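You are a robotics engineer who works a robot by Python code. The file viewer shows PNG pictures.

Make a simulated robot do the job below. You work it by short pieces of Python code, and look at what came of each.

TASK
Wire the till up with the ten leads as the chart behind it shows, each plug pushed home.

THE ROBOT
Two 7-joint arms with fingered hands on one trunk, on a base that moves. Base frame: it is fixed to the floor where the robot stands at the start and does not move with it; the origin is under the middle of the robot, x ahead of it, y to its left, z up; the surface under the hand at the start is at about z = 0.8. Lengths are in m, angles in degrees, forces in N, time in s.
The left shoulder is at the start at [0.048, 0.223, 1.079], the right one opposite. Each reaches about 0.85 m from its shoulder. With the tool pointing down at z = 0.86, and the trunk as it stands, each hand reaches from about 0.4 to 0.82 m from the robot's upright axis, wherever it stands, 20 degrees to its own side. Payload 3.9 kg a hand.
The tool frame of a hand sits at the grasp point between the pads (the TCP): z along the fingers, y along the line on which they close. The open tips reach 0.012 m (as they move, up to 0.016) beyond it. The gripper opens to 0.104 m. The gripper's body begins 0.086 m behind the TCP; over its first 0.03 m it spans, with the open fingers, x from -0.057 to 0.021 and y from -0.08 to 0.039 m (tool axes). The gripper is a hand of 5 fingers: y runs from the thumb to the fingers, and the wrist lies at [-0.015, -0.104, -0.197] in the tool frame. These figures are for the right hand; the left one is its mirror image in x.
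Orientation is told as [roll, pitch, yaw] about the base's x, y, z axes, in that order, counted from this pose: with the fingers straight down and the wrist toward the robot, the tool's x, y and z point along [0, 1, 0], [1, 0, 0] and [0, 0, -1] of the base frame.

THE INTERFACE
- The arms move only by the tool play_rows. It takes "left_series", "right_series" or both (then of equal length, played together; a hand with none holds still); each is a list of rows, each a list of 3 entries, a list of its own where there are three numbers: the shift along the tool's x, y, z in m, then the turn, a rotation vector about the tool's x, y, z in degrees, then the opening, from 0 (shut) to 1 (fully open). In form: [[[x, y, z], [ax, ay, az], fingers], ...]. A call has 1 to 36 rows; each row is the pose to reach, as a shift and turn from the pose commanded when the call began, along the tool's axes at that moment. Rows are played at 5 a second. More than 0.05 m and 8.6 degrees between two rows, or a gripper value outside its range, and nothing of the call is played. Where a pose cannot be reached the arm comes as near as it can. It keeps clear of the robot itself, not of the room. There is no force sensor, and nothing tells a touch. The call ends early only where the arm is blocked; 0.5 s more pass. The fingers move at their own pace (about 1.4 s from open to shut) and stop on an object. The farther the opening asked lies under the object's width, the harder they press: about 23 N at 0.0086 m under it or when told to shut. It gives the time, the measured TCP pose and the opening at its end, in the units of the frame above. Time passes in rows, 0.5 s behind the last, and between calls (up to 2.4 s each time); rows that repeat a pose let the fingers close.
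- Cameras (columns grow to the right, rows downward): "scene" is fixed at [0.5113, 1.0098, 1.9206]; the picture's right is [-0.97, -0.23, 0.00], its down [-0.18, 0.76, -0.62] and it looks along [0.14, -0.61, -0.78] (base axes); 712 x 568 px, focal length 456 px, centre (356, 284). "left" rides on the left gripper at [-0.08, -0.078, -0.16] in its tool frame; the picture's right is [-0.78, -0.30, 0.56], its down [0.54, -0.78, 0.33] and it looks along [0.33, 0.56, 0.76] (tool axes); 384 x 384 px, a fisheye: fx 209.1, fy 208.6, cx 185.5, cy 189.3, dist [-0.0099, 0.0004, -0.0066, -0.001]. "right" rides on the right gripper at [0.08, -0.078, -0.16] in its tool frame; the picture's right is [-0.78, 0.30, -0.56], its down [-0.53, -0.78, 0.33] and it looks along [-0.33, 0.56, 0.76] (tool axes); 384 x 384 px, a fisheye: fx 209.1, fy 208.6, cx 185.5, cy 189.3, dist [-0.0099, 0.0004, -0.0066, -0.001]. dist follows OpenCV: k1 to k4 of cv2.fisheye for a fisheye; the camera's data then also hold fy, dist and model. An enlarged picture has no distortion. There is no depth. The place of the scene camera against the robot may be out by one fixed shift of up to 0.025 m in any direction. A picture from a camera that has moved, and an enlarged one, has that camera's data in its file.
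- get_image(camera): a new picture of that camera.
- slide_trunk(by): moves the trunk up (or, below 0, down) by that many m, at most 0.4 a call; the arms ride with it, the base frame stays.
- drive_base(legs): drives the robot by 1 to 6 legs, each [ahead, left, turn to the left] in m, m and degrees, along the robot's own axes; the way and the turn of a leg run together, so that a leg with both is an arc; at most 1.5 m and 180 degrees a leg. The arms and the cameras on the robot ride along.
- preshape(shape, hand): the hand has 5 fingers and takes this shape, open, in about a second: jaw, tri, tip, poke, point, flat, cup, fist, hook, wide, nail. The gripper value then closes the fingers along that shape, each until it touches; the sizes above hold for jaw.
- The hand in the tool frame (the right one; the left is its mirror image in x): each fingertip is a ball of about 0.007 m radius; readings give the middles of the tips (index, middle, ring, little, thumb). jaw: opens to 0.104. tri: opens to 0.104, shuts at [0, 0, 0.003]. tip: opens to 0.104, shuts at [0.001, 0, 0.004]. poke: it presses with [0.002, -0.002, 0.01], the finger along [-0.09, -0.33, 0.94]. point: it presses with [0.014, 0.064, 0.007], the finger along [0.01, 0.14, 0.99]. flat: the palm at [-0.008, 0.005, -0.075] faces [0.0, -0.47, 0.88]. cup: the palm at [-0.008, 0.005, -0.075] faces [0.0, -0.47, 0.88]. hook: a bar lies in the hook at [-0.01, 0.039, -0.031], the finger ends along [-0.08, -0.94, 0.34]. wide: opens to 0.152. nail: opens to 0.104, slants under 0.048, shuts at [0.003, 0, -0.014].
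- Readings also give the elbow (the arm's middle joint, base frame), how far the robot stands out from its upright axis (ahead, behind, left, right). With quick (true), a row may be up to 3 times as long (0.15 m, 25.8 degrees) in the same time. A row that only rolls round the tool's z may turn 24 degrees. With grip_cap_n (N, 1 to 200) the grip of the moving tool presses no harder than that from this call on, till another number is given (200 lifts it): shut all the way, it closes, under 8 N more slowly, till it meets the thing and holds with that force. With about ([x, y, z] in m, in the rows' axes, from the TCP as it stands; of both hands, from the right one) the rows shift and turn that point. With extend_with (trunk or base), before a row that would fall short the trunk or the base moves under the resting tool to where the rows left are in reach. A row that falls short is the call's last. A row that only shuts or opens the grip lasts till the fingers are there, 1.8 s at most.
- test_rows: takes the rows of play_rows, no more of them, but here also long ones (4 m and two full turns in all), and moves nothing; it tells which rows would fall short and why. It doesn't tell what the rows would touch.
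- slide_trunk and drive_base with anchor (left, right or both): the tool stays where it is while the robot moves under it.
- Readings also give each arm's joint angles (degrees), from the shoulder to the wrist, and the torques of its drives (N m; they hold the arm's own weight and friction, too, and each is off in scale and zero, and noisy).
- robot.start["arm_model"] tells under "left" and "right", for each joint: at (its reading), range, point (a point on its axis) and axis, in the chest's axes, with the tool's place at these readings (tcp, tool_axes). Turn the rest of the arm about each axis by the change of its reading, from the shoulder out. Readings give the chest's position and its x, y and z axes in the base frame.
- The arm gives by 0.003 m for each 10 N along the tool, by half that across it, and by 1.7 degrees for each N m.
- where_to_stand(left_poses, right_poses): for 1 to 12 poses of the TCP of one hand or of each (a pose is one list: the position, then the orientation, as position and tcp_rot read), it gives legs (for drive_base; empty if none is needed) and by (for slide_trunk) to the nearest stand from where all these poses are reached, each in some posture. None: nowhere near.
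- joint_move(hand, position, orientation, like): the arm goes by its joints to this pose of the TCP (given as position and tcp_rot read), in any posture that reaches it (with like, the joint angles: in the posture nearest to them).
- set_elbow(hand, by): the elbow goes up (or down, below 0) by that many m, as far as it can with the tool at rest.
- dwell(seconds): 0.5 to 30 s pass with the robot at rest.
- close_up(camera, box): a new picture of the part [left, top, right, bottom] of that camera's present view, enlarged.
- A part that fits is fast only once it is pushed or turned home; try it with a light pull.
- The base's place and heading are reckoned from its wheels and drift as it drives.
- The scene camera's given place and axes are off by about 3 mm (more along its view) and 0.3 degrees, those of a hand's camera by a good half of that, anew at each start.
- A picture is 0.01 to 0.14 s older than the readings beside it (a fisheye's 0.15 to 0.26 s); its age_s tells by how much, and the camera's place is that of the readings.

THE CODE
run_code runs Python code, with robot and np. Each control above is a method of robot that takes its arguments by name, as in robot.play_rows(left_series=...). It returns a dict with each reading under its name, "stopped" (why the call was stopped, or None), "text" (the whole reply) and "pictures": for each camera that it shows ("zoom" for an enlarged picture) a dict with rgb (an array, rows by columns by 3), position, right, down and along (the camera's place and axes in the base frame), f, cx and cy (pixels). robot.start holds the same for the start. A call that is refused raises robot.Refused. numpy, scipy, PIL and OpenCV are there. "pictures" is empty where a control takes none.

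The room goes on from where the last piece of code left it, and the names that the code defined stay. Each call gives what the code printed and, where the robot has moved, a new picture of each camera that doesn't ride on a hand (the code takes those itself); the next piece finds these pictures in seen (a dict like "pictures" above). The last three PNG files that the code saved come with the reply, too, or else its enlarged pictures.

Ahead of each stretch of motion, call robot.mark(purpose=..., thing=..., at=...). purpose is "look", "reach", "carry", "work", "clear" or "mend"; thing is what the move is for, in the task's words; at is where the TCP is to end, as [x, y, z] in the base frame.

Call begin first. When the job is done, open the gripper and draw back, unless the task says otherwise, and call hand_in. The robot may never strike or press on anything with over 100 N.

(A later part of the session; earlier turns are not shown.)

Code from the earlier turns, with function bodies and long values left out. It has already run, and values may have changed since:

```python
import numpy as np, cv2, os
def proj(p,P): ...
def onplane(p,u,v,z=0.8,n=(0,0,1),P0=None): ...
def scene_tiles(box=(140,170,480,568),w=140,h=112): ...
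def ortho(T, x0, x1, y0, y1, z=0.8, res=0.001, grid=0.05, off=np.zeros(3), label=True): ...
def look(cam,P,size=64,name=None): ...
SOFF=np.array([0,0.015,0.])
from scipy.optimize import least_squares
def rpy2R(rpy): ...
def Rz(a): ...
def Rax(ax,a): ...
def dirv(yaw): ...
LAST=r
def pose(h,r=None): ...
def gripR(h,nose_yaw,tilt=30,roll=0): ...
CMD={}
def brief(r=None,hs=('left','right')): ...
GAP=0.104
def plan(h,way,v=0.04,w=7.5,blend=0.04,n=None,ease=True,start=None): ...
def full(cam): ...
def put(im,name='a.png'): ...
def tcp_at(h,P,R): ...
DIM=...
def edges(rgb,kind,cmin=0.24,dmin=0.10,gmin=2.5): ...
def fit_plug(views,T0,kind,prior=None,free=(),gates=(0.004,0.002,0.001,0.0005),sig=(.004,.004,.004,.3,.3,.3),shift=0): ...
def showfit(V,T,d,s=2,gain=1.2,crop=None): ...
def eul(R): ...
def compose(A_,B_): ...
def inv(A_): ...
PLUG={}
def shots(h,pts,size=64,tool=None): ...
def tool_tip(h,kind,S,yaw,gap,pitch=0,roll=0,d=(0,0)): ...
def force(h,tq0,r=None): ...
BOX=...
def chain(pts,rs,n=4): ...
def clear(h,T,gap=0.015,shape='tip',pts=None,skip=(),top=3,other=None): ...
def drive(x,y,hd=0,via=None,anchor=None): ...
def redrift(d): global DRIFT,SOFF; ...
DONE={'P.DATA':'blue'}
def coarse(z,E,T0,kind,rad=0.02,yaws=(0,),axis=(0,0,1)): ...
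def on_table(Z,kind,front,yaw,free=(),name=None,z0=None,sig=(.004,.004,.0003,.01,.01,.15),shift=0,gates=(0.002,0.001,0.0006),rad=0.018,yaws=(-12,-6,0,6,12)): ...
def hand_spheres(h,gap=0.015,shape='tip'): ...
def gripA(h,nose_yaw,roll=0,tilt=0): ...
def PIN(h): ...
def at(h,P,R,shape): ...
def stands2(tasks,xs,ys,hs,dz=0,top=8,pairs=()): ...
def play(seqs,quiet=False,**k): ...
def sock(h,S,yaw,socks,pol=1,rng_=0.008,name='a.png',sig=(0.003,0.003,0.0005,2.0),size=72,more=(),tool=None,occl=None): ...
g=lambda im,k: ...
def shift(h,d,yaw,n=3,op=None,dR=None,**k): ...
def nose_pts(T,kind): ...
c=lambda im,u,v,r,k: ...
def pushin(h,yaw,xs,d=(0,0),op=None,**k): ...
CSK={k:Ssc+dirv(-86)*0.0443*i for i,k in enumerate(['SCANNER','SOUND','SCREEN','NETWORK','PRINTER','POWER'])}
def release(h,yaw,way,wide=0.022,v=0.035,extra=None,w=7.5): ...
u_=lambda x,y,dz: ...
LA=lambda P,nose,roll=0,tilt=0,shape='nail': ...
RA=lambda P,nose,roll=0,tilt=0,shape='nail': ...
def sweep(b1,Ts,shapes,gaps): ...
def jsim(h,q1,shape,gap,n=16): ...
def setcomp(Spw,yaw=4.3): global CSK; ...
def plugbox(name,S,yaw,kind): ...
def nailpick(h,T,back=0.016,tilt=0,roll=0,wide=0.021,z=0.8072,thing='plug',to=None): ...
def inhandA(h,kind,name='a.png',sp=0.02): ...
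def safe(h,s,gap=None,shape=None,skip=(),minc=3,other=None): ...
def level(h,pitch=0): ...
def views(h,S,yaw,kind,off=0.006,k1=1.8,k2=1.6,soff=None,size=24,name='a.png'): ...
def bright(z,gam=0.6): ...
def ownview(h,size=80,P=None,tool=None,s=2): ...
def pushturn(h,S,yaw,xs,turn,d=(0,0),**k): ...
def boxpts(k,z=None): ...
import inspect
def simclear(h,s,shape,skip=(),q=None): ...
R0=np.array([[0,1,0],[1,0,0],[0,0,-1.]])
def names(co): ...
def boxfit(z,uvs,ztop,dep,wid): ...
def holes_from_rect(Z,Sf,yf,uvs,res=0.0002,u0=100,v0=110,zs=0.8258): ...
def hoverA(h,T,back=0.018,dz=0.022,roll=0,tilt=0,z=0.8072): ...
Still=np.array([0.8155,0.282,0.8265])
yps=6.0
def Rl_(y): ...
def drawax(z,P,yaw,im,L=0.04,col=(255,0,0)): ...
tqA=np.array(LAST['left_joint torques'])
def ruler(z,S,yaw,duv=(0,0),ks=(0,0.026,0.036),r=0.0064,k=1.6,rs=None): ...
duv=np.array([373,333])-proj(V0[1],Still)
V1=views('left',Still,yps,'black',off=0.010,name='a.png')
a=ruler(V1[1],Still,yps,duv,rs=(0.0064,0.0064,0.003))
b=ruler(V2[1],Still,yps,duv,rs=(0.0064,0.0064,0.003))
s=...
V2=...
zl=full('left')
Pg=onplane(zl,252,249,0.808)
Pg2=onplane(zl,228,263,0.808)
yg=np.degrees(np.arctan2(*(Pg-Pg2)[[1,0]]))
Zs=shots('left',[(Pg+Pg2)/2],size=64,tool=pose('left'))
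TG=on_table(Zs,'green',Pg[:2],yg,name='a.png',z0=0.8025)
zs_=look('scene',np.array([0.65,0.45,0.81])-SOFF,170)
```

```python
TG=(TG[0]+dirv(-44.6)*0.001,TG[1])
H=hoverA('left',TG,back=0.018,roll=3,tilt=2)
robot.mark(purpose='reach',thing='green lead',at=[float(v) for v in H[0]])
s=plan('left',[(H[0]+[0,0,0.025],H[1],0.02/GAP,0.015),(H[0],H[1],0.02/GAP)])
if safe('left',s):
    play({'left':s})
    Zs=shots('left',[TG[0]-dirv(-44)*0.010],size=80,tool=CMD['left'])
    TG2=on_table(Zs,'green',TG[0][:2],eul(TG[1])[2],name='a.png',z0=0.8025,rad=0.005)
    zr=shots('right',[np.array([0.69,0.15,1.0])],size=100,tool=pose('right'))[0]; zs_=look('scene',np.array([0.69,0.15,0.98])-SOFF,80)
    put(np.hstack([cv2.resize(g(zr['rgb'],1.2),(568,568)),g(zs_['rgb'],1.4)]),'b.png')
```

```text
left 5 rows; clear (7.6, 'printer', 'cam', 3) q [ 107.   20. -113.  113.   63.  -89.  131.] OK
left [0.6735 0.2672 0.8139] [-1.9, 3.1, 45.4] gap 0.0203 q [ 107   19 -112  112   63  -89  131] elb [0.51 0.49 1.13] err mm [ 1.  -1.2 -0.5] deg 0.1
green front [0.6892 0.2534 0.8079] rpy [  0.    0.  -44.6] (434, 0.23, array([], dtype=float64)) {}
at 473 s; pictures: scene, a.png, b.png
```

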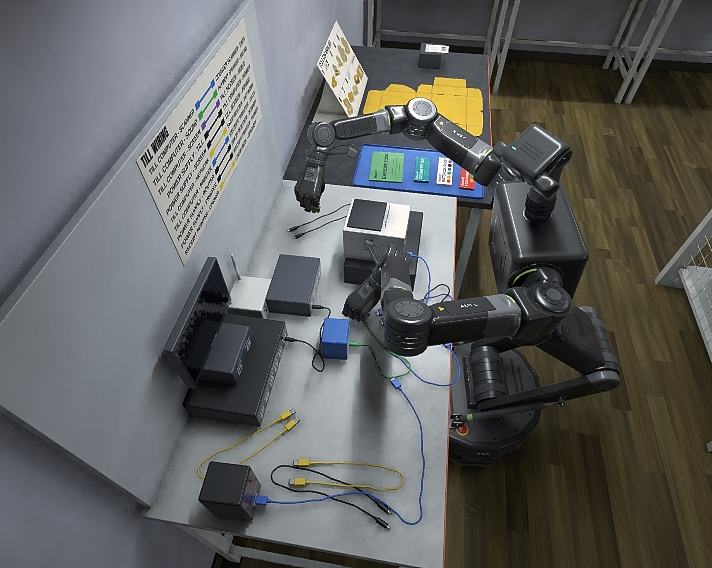

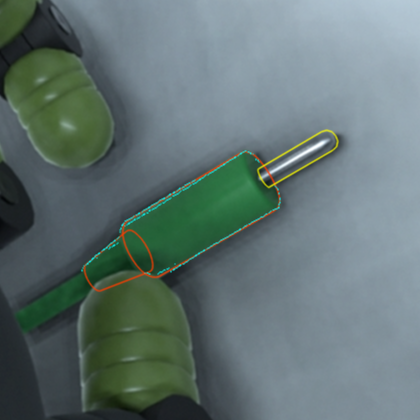

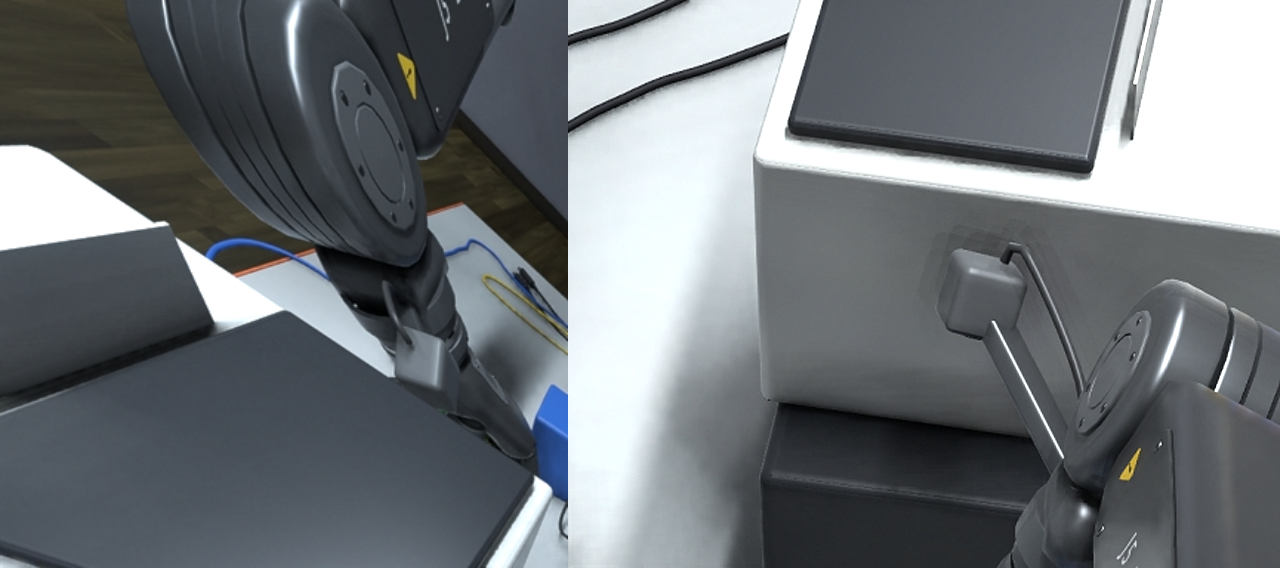

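```python
nailpick('left',TG2,back=0.018,roll=3,tilt=2,wide=0.02,thing='green lead',to=CSK['SOUND']-dirv(4.3)*0.018,z=0.8066)
def ownfit(h,kind,name='a.png',sp=0.02,size=84,gam=0.8):
    tool=CMD[h]; Tb=compose(tool,PLUG[h]); ft=np.array(LAST[h+'_fingertips']); pin=(ft[0]+ft[4])/2
    zo=shots(h,[Tb[0]-Tb[1][:,0]*0.009],size=size,tool=tool)[0]
    if zo['rgb'].mean()<110: zo=dict(zo); zo['rgb']=(255*(zo['rgb']/255.)**gam).astype(np.uint8)
    d=DIM[kind]; V=[(zo,edges(zo['rgb'],kind))]
    T0=coarse(*V[0],Tb,kind,0.005,(-8,-4,0,4,8))
    T,d,V,q=fit_plug(V,T0,kind,sig=(0.002,0.002,0.001,0.01 if d['round'] else 0.06,sp,0.1),free=(),shift=0,gates=(0.002,0.001,0.0006))
    PLUG[h]=compose(inv(tool),T); print(kind,'front',T[0],'rpy',eul(T[1]),q[:2],'pinch in plug frame',np.round(PLUG[h][1].T@(pin-PLUG[h][0])*1000,1))
    if name: put(showfit(V,T,d,crop=480),name)
    return T
T=ownfit('left','green')
```

```text
down: force [ 0.4 -1.4 -5.7] tips z [0.8048 0.8078] lag [ 1.1 -0.   0.2]
gap 0.007 0.0063 [-0.0051, 0.009, -0.0139] [-0.003, -0.0105, -0.0162]
green front [0.6866 0.2517 0.8286] rpy [ -0.1  -0.7 -50.3] (282, 0.18) pinch in plug frame [-16.6   1.7   0.6]
at 481 s; pictures: scene, a.png
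```

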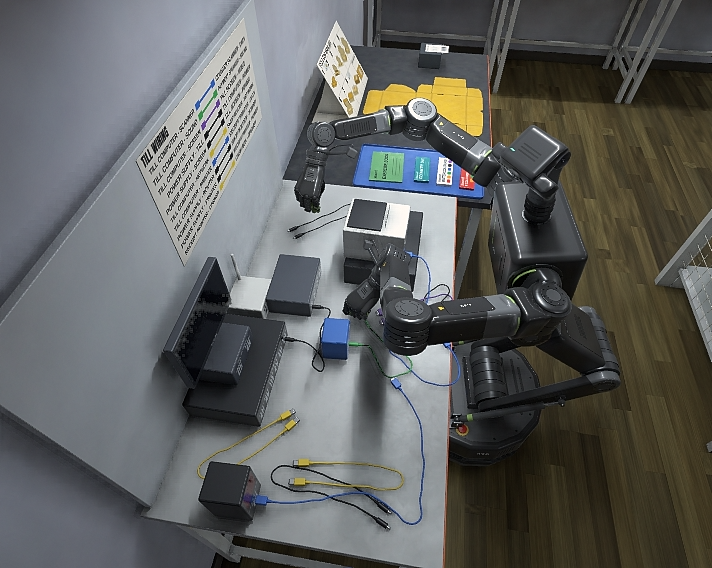

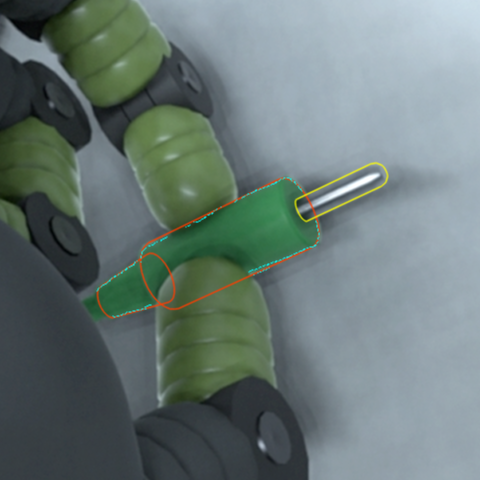

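```python
p,R=CMD['left']
robot.mark(purpose='carry',thing='green lead',at=[float(x) for x in CSK['SOUND']-dirv(4.3)*0.04])
s=plan('left',[(p+[-0.005,0.008,0.05],R,0.0,0.03),(np.array([0.635,0.335,0.925]),rpy2R([0,0,50]),0.0)])
b1=(0.24,0.24,10)
sweep(b1,{'left':s[-1][:2],'right':CMD['right']},{'left':'nail','right':'tip'},{'left':0.006,'right':0})
if safe('left',s,gap=0.006):
    play({'left':s}); drive(*b1); brief()
    s=plan('left',[(np.array([0.665,0.53,0.90]),rpy2R([0,0,55]),0.0,0.03),(np.array([0.72,0.58,0.875]),rpy2R([0,0,62]),0.0)])
    sr=plan('right',[(np.array([0.875,0.27,0.975]),rpy2R([0,0,81]),0.0)],n=len(s))
    if safe('left',s,gap=0.006) and safe('right',sr):
        play({'left':s,'right':sr})
        Ssd,ysd,Z=sock('left',CSK['SOUND'],4.3,[(0,'green'),(0.0443,'purple'),(0.0886,'yellow')],rng_=0.015,tool=pose('left'),name='b.png')
        print(Ssd-CSK['SOUND'])
        T=ownfit('left','green')
```

```text
sweep left (41.6, 'speaker', 'index')
sweep right (92.0, 'printer', 'thumb')
left 6 rows; clear (9.4, 'printer', 'cam', 0) q [ 122.   32. -107.  124.   75.  -98.  127.] OK
left [0.6355 0.3357 0.925 ] [0.1, 0.3, 50.2] gap 0.0057 q [ 121   32 -107  123   75  -98  127] elb [0.46 0.54 1.19] err mm [0.5 0.7 0. ] deg 0.4
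base [0.2361, 0.2366, 10.3] None
left [0.6477 0.4533 0.925 ] [0.2, 0.2, 49.1] gap 0.0058 q [ 121   32 -107  123   75  -98  127] elb [0.47 0.67 1.19] err mm [0. 0. 0.] deg 0.0
right [0.8698 0.1547 0.9763] [0.3, -0.3, 82.7] gap 0.0003 q [ 116   37 -108   63  135  -68  -54] elb [ 0.61 -0.11  1.16] err mm [0. 0. 0.] deg 0.0
left 7 rows; clear (51.7, 'speaker', 'thumb', 0) q [ 115.   41. -115.  105.   66.  -89.  117.] OK
right 7 rows; clear (71.0, 'printer', 'arm', 6) q [ 115.   21. -108.   55.  135.  -62.  -46.] OK
left [0.7187 0.5799 0.8746] [-0.2, 0.3, 62.1] gap 0.0058 q [ 114   41 -114  105   65  -90  117] elb [0.45 0.7  1.15] err mm [-1.3 -0.1 -0.4] deg 0.4
right [0.8747 0.2689 0.9741] [0.0, 0.2, 80.9] gap 0.0003 q [ 114   22 -106   56  133  -62  -45] elb [ 0.63 -0.02  1.16] err mm [-0.3 -1.1 -0.9] deg 0.2
face [0.843  0.584  0.8264] yaw 4.4 moved mm [-0.2 -0.4  0.6] n 1197 rms 0.13
[-0.0009 -0.0039  0.0006]
green front [0.7381 0.5678 0.8878] rpy [  2.7   0.5 -27.9] (325, 0.17) pinch in plug frame [-15.7   0.2   1.6]
at 492 s; pictures: scene, b.png, a.png
```

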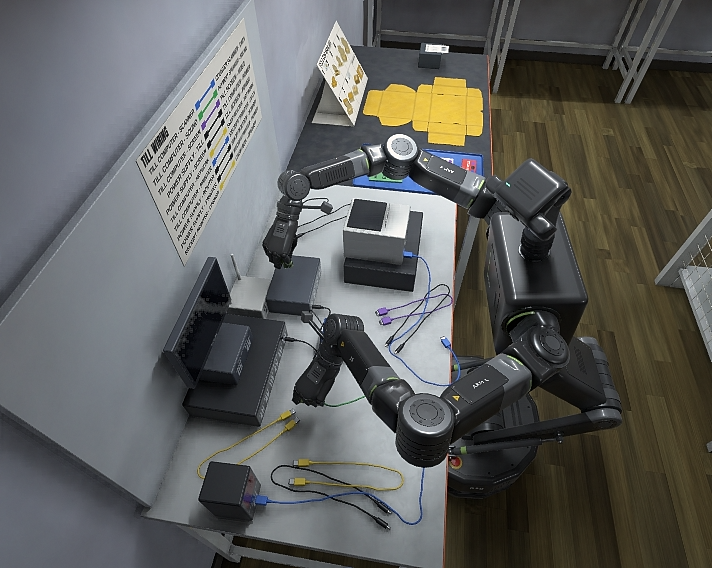

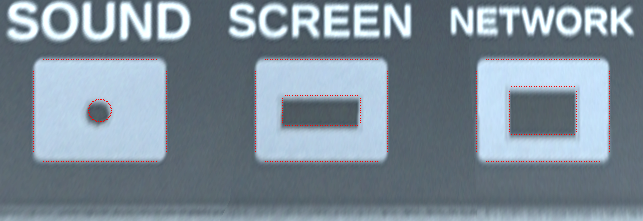

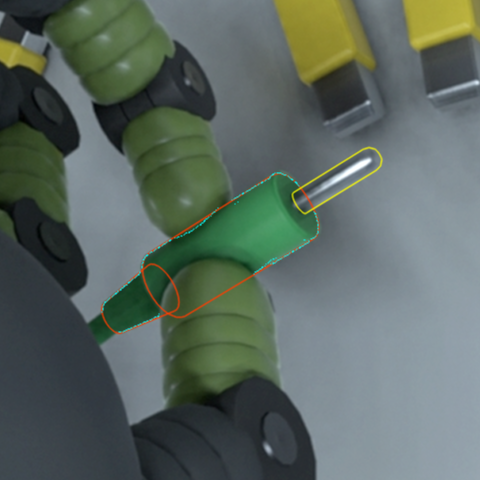

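```python
redrift(Ssd-CSK['SOUND']); setcomp(Ssd-dirv(94.3)*0.0443*4,4.3); ysd=4.3
level('left',0)
Tt=tool_tip('left','green',Ssd,ysd,0.010)
print(eul(Tt[1]@R0.T),clear('left',tool_tip('left','green',Ssd,ysd,-0.014),0.006,'nail',top=4))
s=plan('left',[(Tt[0]+Rz(ysd)@np.array([-0.012,0,0.02]),Tt[1],0.0,0.012),(Tt[0],Tt[1],0.0)])
robot.mark(purpose='carry',thing='green lead',at=[float(x) for x in Tt[0]])
if safe('left',s,gap=0.006):
    play({'left':s})
    T=ownfit('left','green',name='b.png')
    V=views('left',Ssd,ysd,'green',off=0.008)
```

```text
drift now [-0.0097  0.0001  0.    ]
[ 0.   0.  94.2] [(1.6, 'comp', 'index'), (20.3, 'table', 'index'), (25.6, 'scrbase', 'cam'), (49.1, 'panel', 'cam')]
left 7 rows; clear (20.3, 'table', 'index', 6) q [ 102.   21. -113.   66.   74.  -96.  130.] OK
left [0.7979 0.5813 0.8123] [-0.1, 0.1, 94.0] gap 0.0058 q [ 102   20 -113   66   74  -95  130] elb [0.53 0.61 1.1 ] err mm [ 0.7 -1.5 -1.3] deg 0.2
green front [0.8188 0.5821 0.8259] rpy [0.  0.3 3.5] (274, 0.21) pinch in plug frame [-15.4  -0.    2. ]
at 496 s; pictures: scene, b.png, a.png
```

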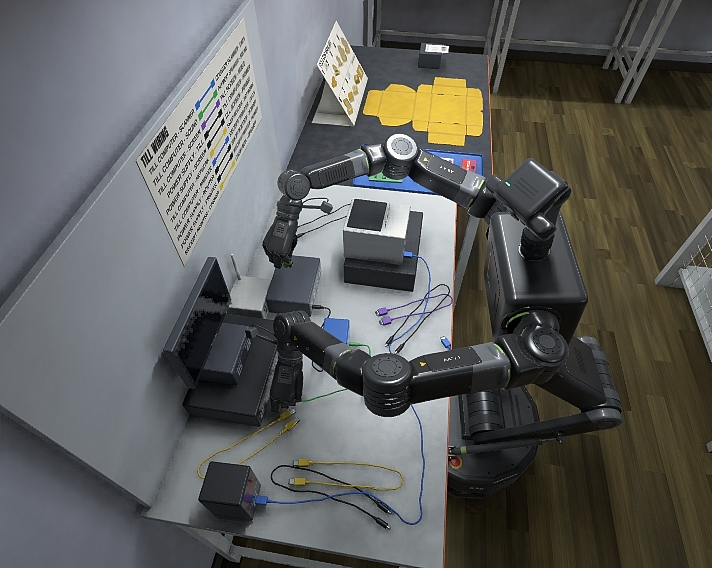

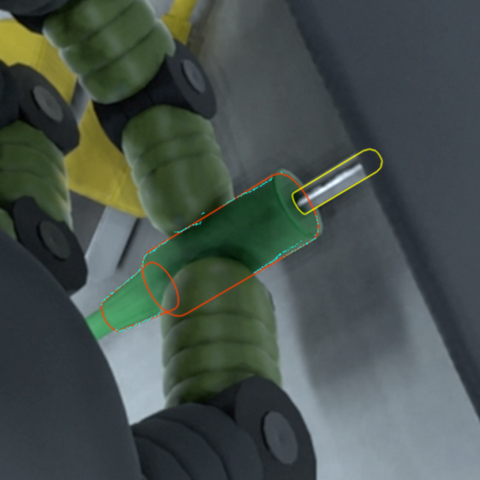

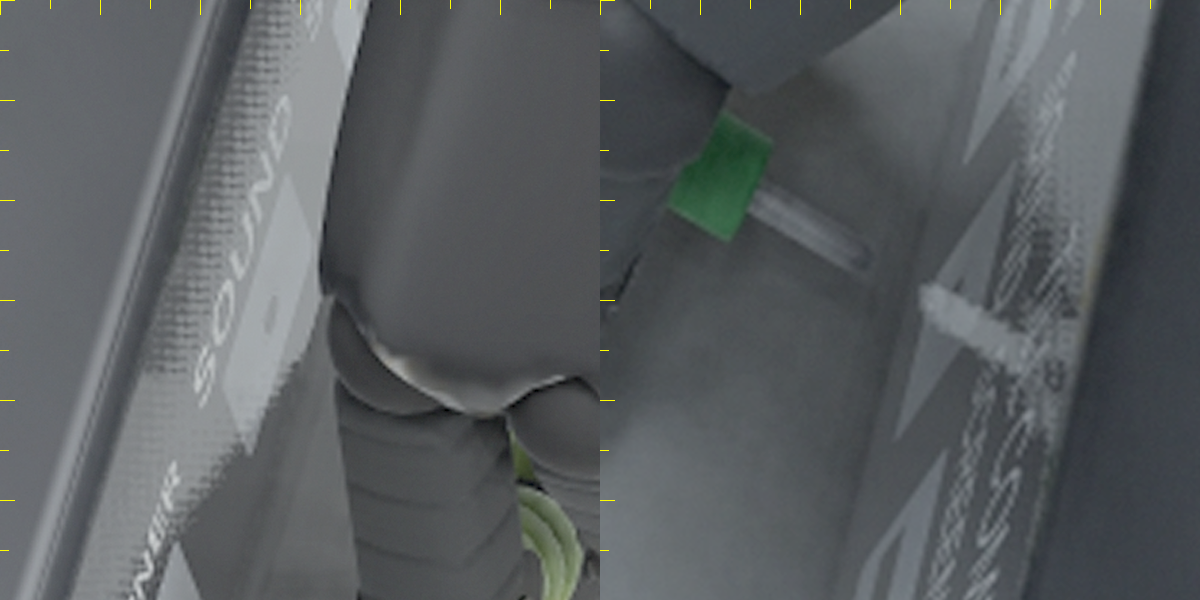

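```python
def rel1(obs,S,yaw,d0,sig=(0.003,0.001,0.001),spx=0.0003):
    """d0: prior (in,left,up) in m"""
    Q=Rz(yaw); d0=np.array(d0,float)
    def f(d):
        r=[((proj(z,S+Q@d)-proj(z,S))-(np.array(t,float)-np.array(hh,float)))/z['f']*np.linalg.norm(S-z['position'])/spx for z,hh,t in obs]
        return np.r_[np.concatenate(r),(d-d0)/np.array(sig)]
    s=least_squares(f,d0,x_scale=0.001); print('tip-hole (in,left,up) mm',np.round(s.x*1000,1),'prior',np.round(d0*1000,1),'res',np.round(s.fun,1)); return s.x
def owntip(h,kind,S,yaw,w=0.5):
    Ts=[compose(t,PLUG[h]) for t in (CMD[h],pose(h))]; tp=[T[0]+T[1][:,0]*DIM[kind]['Ln'] for T in Ts]
    return Rz(yaw).T@(tp[0]*(1-w)+tp[1]*w-S)
d=rel1([(V[1],(355.5,297.5),(272,263))],Ssd,ysd,owntip('left','green',Ssd,ysd))
a=proj(V[1],Ssd)-proj(V[1],Ssd-dirv(ysd)*0.014); print('expected slope',a[1]/a[0],a)
```

```text
tip-hole (in,left,up) mm [-9.2 -1.  -1.1] prior [-10.   -1.1  -1.2] res [-0.   0.   0.3  0.1  0.1]
expected slope 0.6136550735889162 [118.0501  72.442 ]
at 496 s; pictures: none, as the robot has not moved
```

```python
robot.mark(purpose='work',thing='green lead',at=[float(x) for x in CMD['left'][0]+dirv(ysd)*0.023])
tqA=np.array(LAST['left_joint torques'])
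shift('left',(0.007,0.001,0.0011),ysd,n=3)
V=views('left',Ssd,ysd,'green',off=0.004,k2=2.0); print(owntip('left','green',Ssd,ysd))
```

```text
left [0.8032 0.5842 0.8139] [-0.2, 0.1, 93.9] gap 0.0058 q [ 102   19 -113   64   74  -95  128] elb [0.53 0.61 1.1 ] err mm [-1.  -0.2 -0.8] deg 0.4
[-0.0038  0.0006  0.0002]
at 499 s; pictures: scene, a.png
```

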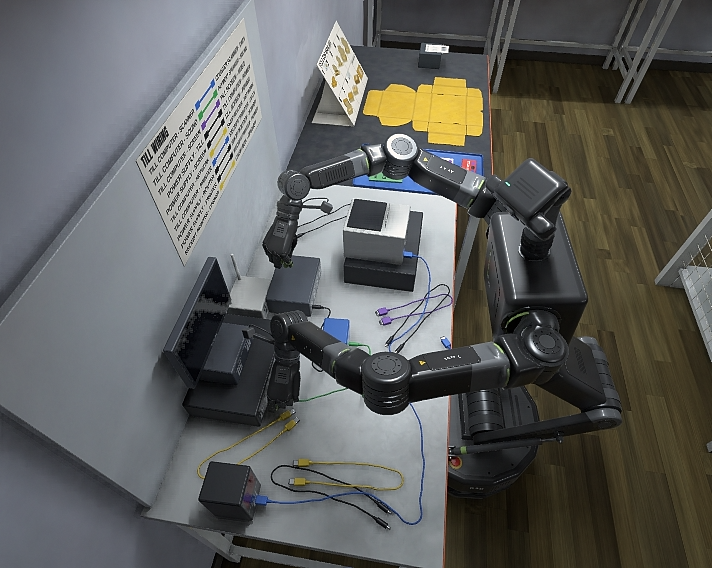

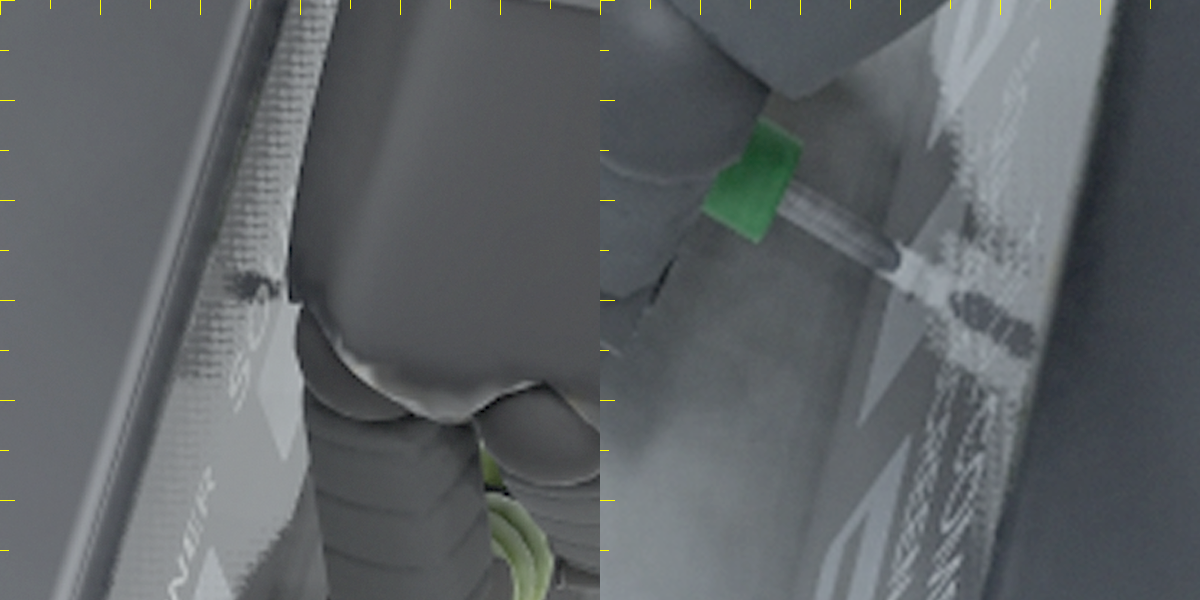

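```python
pA=pose('left')[0].copy()
pushin('left',ysd,[0.002,0.004,0.006,0.008],d=(-0.0004,-0.0004))
V=views('left',Ssd,ysd,'green',off=0.004,k2=2.0); T=ownfit('left','green',name='b.png')
```

```text
force [ 2.8 -1.   0.8] moved mm [ 8.9  0.3 -1.4] lag mm [-0.   0.6 -1.8] tips [-0.0067, 0.0078, -0.0139] [-0.0053, -0.0121, -0.0151]
green front [0.8331 0.5841 0.8266] rpy [0.1 0.5 5. ] (165, 0.14) pinch in plug frame [-14.9   0.1   2. ]
at 505 s; pictures: scene, a.png, b.png
```

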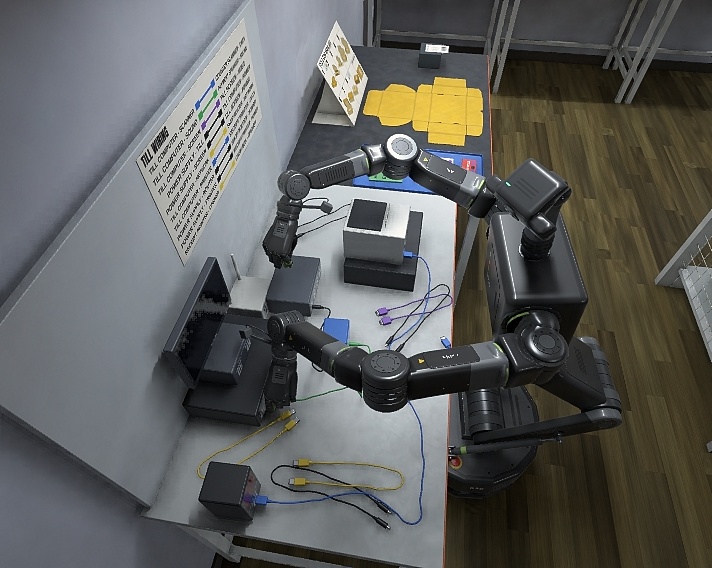

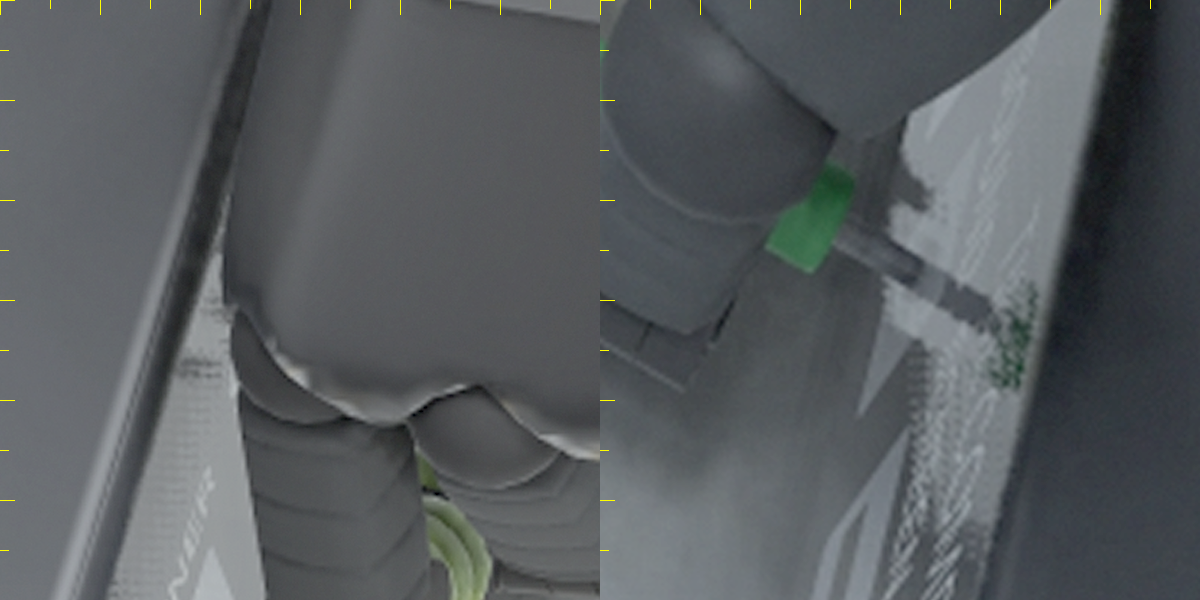

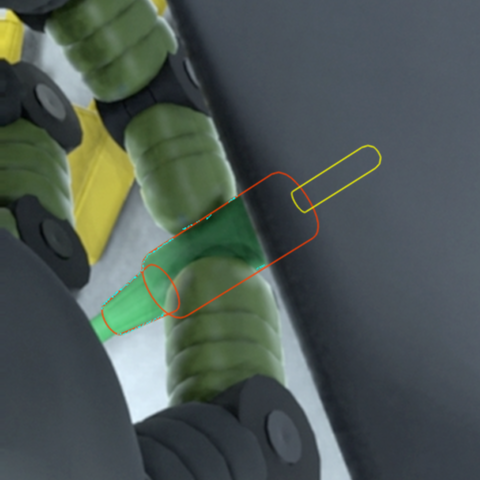

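```python
pushturn('left',Ssd,ysd,[0.0,0.003,0.006,0.009,0.012,0.014],3,grip_cap_n=200)
print('total',np.round(Rz(ysd).T@force('left',tqA),1))
V=views('left',Ssd,ysd,'green',off=0.012,k2=2.0); 
Vc=V[1]; duv=np.array([320.5,283.5])-300-(proj(Vc,Ssd)-proj(Vc,Ssd-dirv(ysd)*0.004))
put(ruler(Vc,Ssd,ysd,duv,rs=(0.0055,0.0055,0.0026),k=2.0),'b.png')
```

```text
force [ 8.1 -0.2 -1.5] moved mm [ 9.3 -2.2  0.4] lag mm [-4.6  0.1 -1.4] tips [-0.0041, 0.0091, -0.0142] [-0.002, -0.011, -0.0152]
total [10.7 -0.8 -0.6]
at 510 s; pictures: scene, a.png, b.png
```

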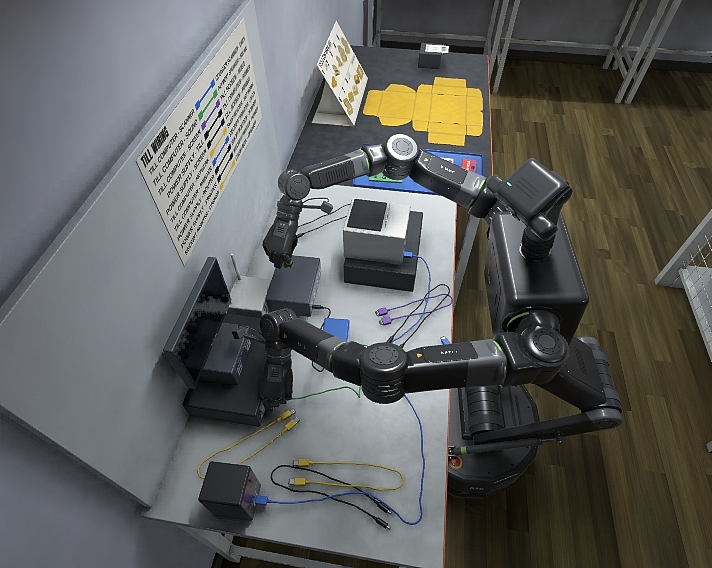

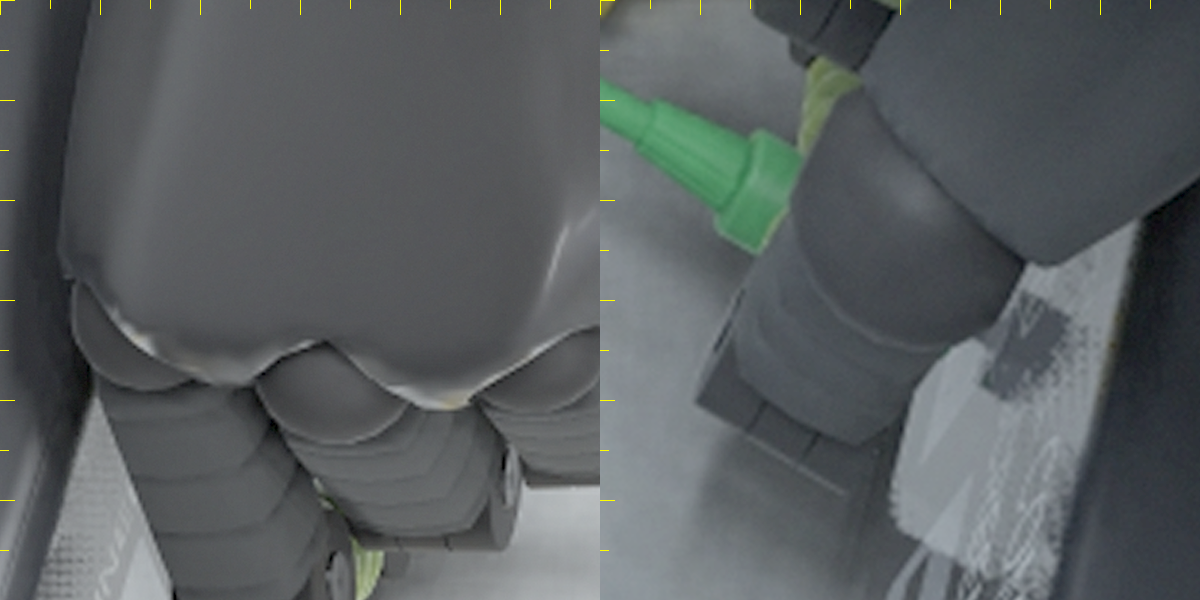

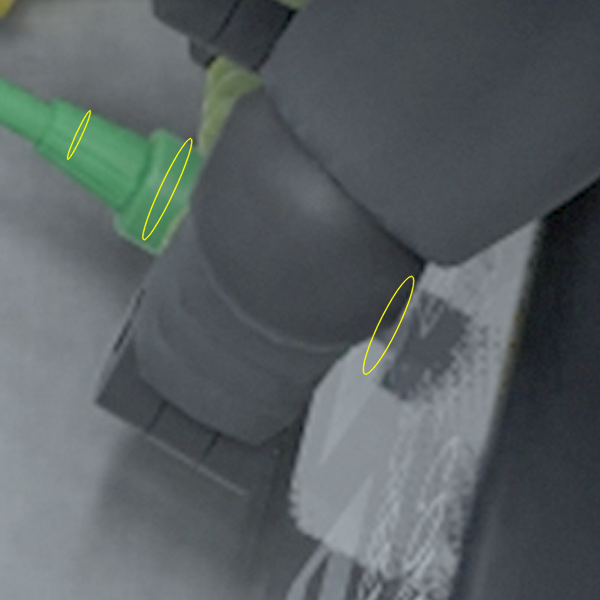

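```python
pushturn('left',Ssd,ysd,[0.002,0.004,0.006],1)
print('total',np.round(Rz(ysd).T@force('left',tqA),1))
V=views('left',Ssd,ysd,'green',off=0.012,k2=2.0,name='a.png'); 
put(ruler(V[1],Ssd,ysd,duv,rs=(0.0055,0.0055,0.0026),k=2.0),'a.png')
```

```text
force [ 5.2 -0.9  0. ] moved mm [ 4.3 -0.1 -1. ] lag mm [-6.3  0.3 -2.4] tips [-0.0041, 0.0091, -0.0142] [-0.0027, -0.0101, -0.0151]
total [16.  -1.6 -0.3]
at 514 s; pictures: scene, a.png
```

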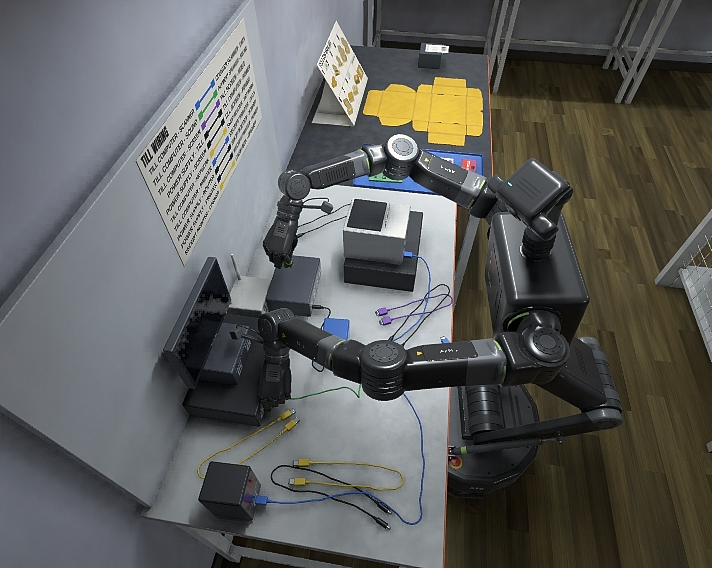

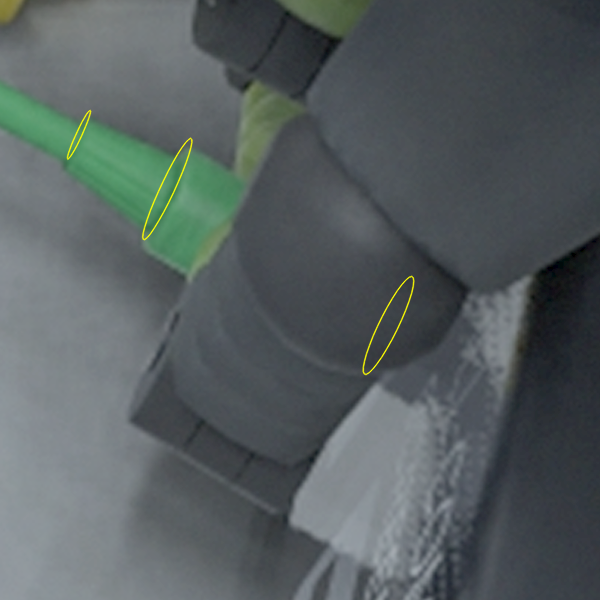

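```python
robot.mark(purpose='clear',thing='green lead',at=[0.72,0.58,0.90])
s=release('left',ysd,[(np.array([0.77,0.585,0.90]),rpy2R([0,0,85]),0.022/GAP,0.02),(np.array([0.70,0.56,0.92]),rpy2R([0,0,60]),0.022/GAP)])
if safe('left',s,skip=('comp',)):
    play({'left':s})
    V2=views('left',Ssd,ysd,'green',off=0.010,name='a.png')
    put(g(full('left')['rgb'],1.2),'b.png')
```

```text
left 11 rows; clear (18.6, 'table', 'index', 0) q [ 119.   42. -111.  110.   69.  -95.  116.] OK
left [0.6997 0.5606 0.9184] [0.0, -0.1, 60.1] gap 0.0226 q [ 120   42 -111  111   70  -95  116] elb [0.44 0.71 1.17] err mm [-0.3  0.6 -1.6] deg 0.1
at 520 s; pictures: scene, a.png, b.png
```

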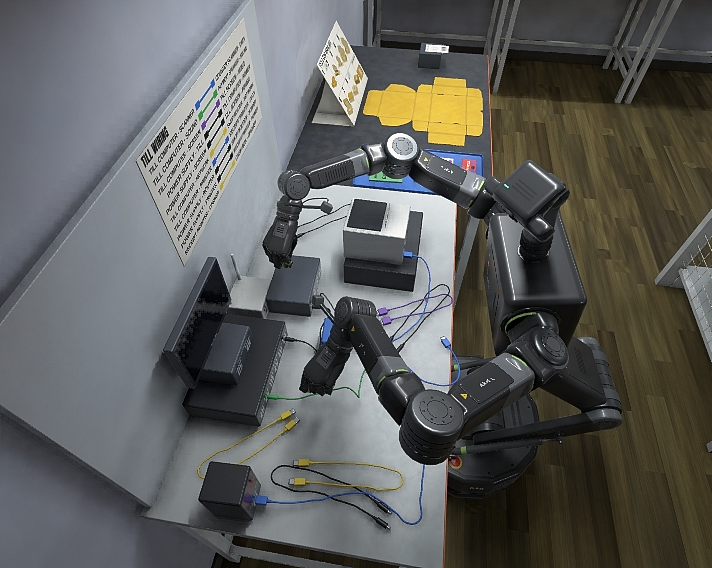

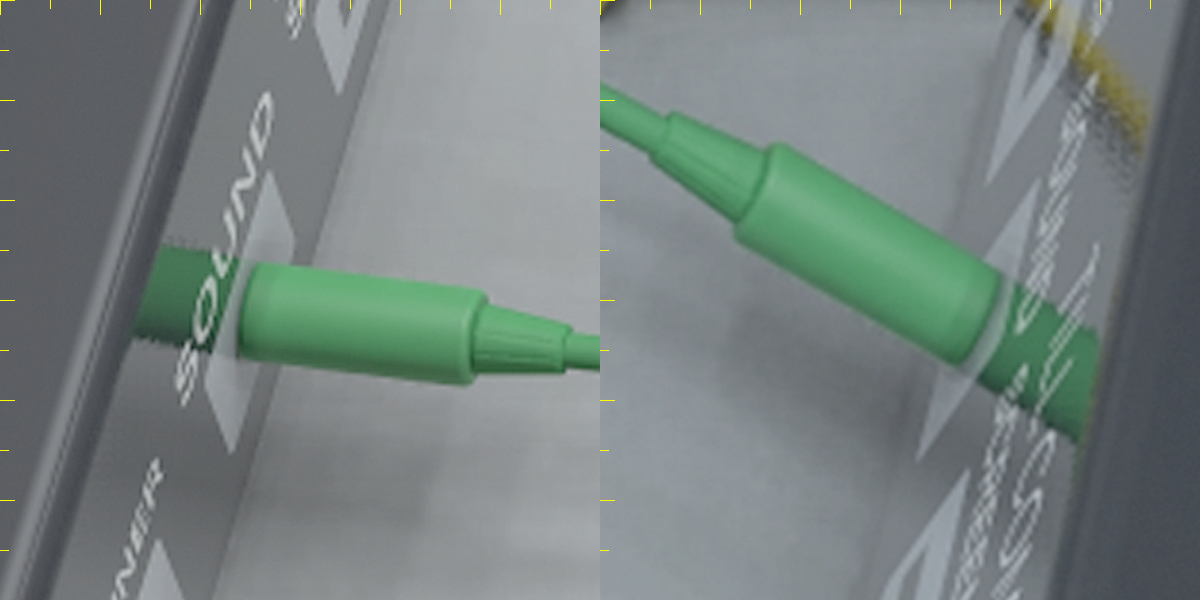

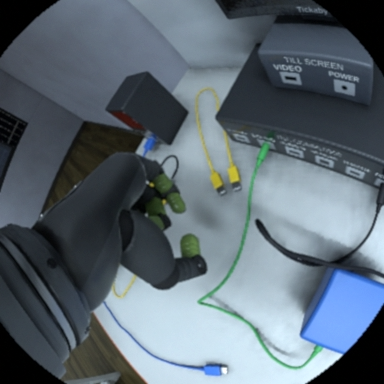

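```python
DONE['PC.SOUND']='green'; plugbox('sound',Ssd,ysd,'green')
Tn=scene_tiles()
put(g(ortho(Tn,0.36,1.08,-0.30,0.92,z=0.808,res=0.001,off=SOFF),1.25))
```

```text
at 525 s; pictures: a.png
```

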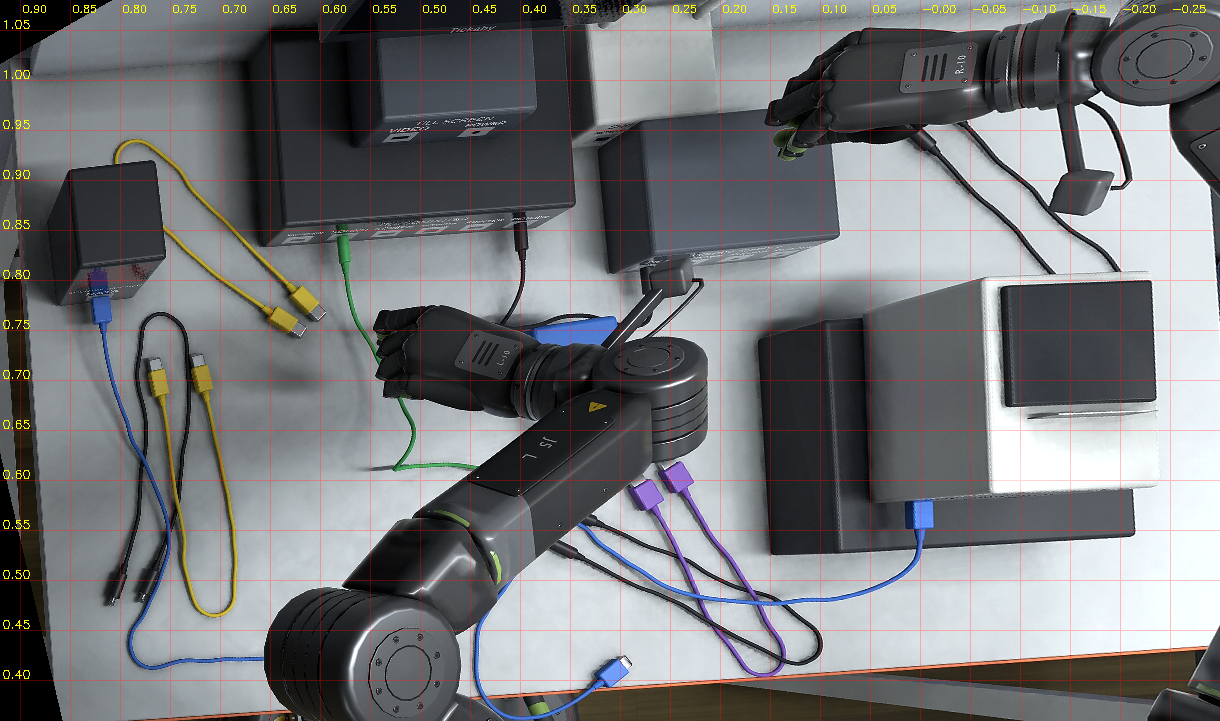

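```python
def body(h,T,gap=0.015,shape='tip',pts=None):
    S,N=hand_spheres(h,gap,shape); S=S.copy(); S[S[:,3]>0.05,3]=0.047; S[(N=='wrist')&(S[:,3]>0.046)&(S[:,2]>-0.19),3]=0.042
    S=np.c_[T[0]+S[:,:3]@T[1].T,S[:,3]]
    if pts is not None:
        w=T[0]+T[1]@np.array([-.015 if h=='right' else .015,-.104,-.197]); e=pts[3]
        a=chain([pts[1],e*0.7+pts[1]*0.3,e,e*0.75+w*0.25,e*0.55+w*0.45,e*0.15+w*0.85],[.06,.05,.064,.046,.038,.032],4)
        S=np.r_[S,a]; N=np.r_[N,['arm']*len(a)]
    return S,N
Still=Still+np.array([-0.0009,-0.0039,0])*0   # measured again later
Sp1=np.array([0.811,0.340,0.827]); ps=lambda i,S=Sp1:S-dirv(96)*0.044*i
BOXsave=dict(BOX); BOX['psu']=(tuple((Sp1+dirv(96)*0.025)[:2]),6,0.13,0.18,0.8,0.871); plugbox('till',Sp1,6,'black')
def insA(h,S,yaw,dist,off=9,roll=0,tilt=0,shape='nail'):
    s=1 if h=='left' else -1
    R=gripA(h,yaw,roll,tilt); R=Rax(R[:,2]*-1,s*off)@R if off else R
    return at(h,S-dirv(yaw)*dist,R,shape)
for i in (1,2,3):
    for dist in (0.018,0.038):
        print(i,dist,'L',clear('left',insA('left',ps(i),6,dist),0.006,'nail',top=4))
    print('   R roll12',clear('right',insA('right',ps(i),6,0.038,roll=12),0.006,'nail',top=4),clear('right',insA('right',ps(i),6,0.018,roll=12),0.006,'nail',top=3))
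    plugbox('ps%d'%i,ps(i),6,'black')
TB=(np.array([0.487,0.818,0.809]),Rz(170))
print(eul(insA('left',ps(1),6,0.02)[1]@R0.T))
stands2([('left',insA('left',ps(1),6,0.038),'nail'),('left',insA('left',ps(2),6,0.038),'nail'),('left',hoverA('left',(np.array([0.565,0.35,0.809]),Rz(65)),dz=0),'nail'),('right',(np.array([0.865,0.04,0.975]),rpy2R([0,0,84])),'tip')],[0.18,0.23,0.28],[-0.05,0.03,0.11,0.235],[0,11.5,20],top=8)
BOX.clear(); BOX.update(BOXsave)
```

```text
1 0.018 L [(1.7, 'psu', 'thumb'), (6.4, 'pl_till', 'index'), (19.0, 'table', 'index'), (31.2, 'speaker', 'ring')]
1 0.038 L [(6.6, 'pl_till', 'index'), (19.0, 'table', 'index'), (21.6, 'psu', 'thumb'), (24.9, 'speaker', 'index')]
   R roll12 [(5.9, 'pl_till', 'thumb'), (16.8, 'table', 'index'), (22.3, 'psu', 'thumb'), (27.9, 'speaker', 'thumb')] [(2.3, 'psu', 'thumb'), (5.9, 'pl_till', 'thumb'), (16.8, 'table', 'index')]
2 0.018 L [(1.7, 'psu', 'thumb'), (6.4, 'pl_ps1', 'index'), (18.9, 'printer', 'wrist'), (19.0, 'table', 'index')]
2 0.038 L [(-0.4, 'printer', 'wrist'), (6.6, 'pl_ps1', 'index'), (19.0, 'table', 'index'), (21.6, 'psu', 'thumb')]
   R roll12 [(5.9, 'pl_ps1', 'thumb'), (16.8, 'table', 'index'), (22.3, 'psu', 'thumb'), (41.1, 'pl_till', 'thumb')] [(2.3, 'psu', 'thumb'), (5.9, 'pl_ps1', 'thumb'), (16.8, 'table', 'index')]
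3 0.018 L [(5.1, 'psu', 'index'), (6.4, 'pl_ps2', 'index'), (18.8, 'printer', 'wrist'), (19.0, 'table', 'index')]
3 0.038 L [(-1.2, 'printer', 'wrist'), (6.6, 'pl_ps2', 'index'), (19.0, 'table', 'index'), (24.0, 'cash', 'palm')]
   R roll12 [(3.0, 'cash', 'palm'), (5.9, 'pl_ps2', 'thumb'), (16.8, 'table', 'index'), (22.3, 'psu', 'thumb')] [(2.3, 'psu', 'thumb'), (5.9, 'pl_ps2', 'thumb'), (12.6, 'cash', 'palm')]
[  0.   0. 105.]
18 [ 0.23  0.03 11.5 ] [18. 19. 18. 40.] [ 54.  12. 105. 147.]
17 [0.23 0.03 0.  ] [18. 17. 19. 28.] [ 59.  18. 104. 140.]
16 [ 0.28  0.03 11.5 ] [18. 16. 21. 40.] [ 59.  19. 103. 151.]
16 [ 0.28  0.03 20.  ] [21. 16. 19. 40.] [ 55.  15. 105. 154.]
15 [0.23 0.11 0.  ] [15. 15. 24. 37.] [ 61.  20.  99. 128.]
14 [ 0.28  0.11 11.5 ] [15. 14. 25. 40.] [ 60.  21. 100. 132.]
14 [ 0.28 -0.05  0.  ] [18. 14. 14. 26.] [ 59.  21. 105. 157.]
12 [ 0.28 -0.05 11.5 ] [21. 19. 12. 40.] [ 55.  16. 107. 156.]
at 525 s; pictures: none, as the robot has not moved
```

```python
zl=full('left'); Pa=onplane(zl,237,187,0.809); Pb=onplane(zl,220,189,0.809); print(Pa,Pb)
Zs=shots('left',[(Pa+Pb)/2+[0.008,0.008,0]],size=64,tool=pose('left'))
TY1=on_table(Zs,'yellow',Pa[:2],-135,name='a.png',z0=0.8025,rad=0.008,free=('w','h','L'))
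TY2=on_table(Zs,'yellow',Pb[:2],-135,name='b.png',z0=0.8025,rad=0.008,free=('w','h','L'))
Snw,ynw,Z=sock('left',CSK['NETWORK'],4.3,[(-0.0443,'purple'),(0,'yellow'),(0.0443,'blue')],rng_=0.004,tool=pose('left'),name='c.png')
print(Snw-CSK['NETWORK'])
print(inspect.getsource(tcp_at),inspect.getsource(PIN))
```

```text
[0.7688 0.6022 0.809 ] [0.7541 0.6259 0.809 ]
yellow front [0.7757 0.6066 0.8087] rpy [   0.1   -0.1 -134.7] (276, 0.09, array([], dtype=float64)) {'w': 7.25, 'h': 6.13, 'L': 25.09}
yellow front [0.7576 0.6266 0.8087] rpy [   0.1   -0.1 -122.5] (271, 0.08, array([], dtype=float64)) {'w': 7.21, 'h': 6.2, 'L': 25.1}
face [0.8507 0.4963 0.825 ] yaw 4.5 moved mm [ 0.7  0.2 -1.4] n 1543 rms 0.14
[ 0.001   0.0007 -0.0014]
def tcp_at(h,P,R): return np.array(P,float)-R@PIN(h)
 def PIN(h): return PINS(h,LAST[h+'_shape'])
at 530 s; pictures: a.png, b.png, c.png
```

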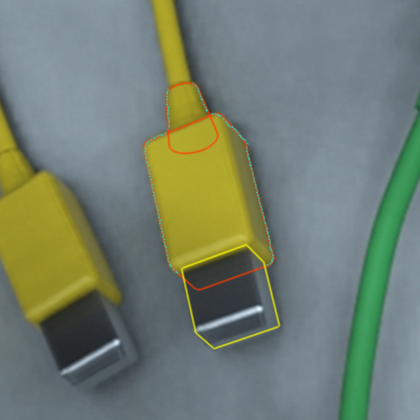

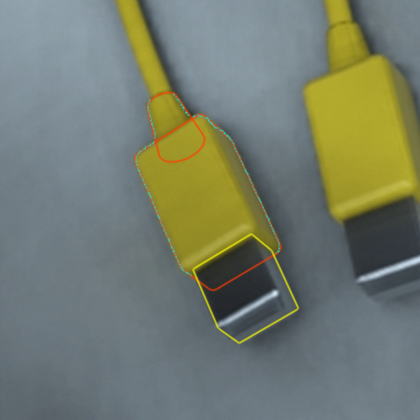

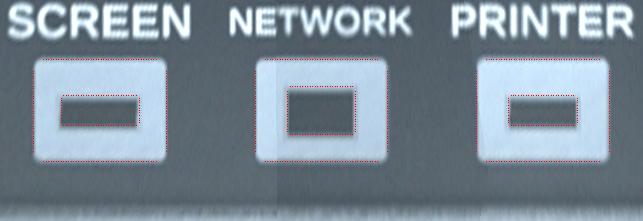

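```python
DIM['yellow'].update(w=0.0073,h=0.00615,L=0.0253)
def grip(h,opt,yaw,tilt=0,roll=0):
    return gripA(h,yaw,roll,tilt) if opt=='A' else gripR(h,yaw,tilt,roll*(-1 if h=='right' else 1))
def pickpose(h,opt,T,tilt,roll=0,back=0.019,z=0.8092,shape='tip'):
    yaw=eul(T[1])[2]; P=T[0]-dirv(yaw)*back; P[2]=z; return at(h,P,grip(h,opt,yaw,tilt,roll),shape)
for nm,T_ in (('Y1',TY1),('Y2',TY2)):
    for h in ('left','right'):
        for opt,tl in (('A',0),('A',8),('B',24)):
            print(nm,h,opt,tl,clear(h,pickpose(h,opt,T_,tl),0.021,'tip',skip=('table',),top=2))
```

```text
Y1 left A 0 [(-6.8, 'comp', 'little'), (-1.6, 'pl_sound', 'index')]
Y1 left A 8 [(-12.0, 'comp', 'little'), (0.6, 'pl_sound', 'index')]
Y1 left B 24 [(-9.4, 'comp', 'thumb'), (0.1, 'panel', 'cam')]
Y1 right A 0 [(3.0, 'pl_sound', 'thumb'), (10.9, 'comp', 'thumb')]
Y1 right A 8 [(3.9, 'comp', 'thumb'), (5.2, 'pl_sound', 'thumb')]
Y1 right B 24 [(-21.4, 'scanner', 'cam'), (-7.1, 'comp', 'index')]
Y2 left A 0 [(21.7, 'comp', 'little'), (25.6, 'pl_sound', 'index')]
Y2 left A 8 [(18.6, 'comp', 'ring'), (28.9, 'pl_sound', 'index')]
Y2 left B 24 [(6.2, 'comp', 'thumb'), (36.8, 'scrbase', 'wrist')]
Y2 right A 0 [(24.6, 'comp', 'thumb'), (31.2, 'pl_sound', 'thumb')]
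Y2 right A 8 [(19.0, 'comp', 'thumb'), (34.2, 'pl_sound', 'thumb')]
Y2 right B 24 [(-12.5, 'scanner', 'cam'), (13.8, 'comp', 'index')]
at 530 s; pictures: none, as the robot has not moved
```

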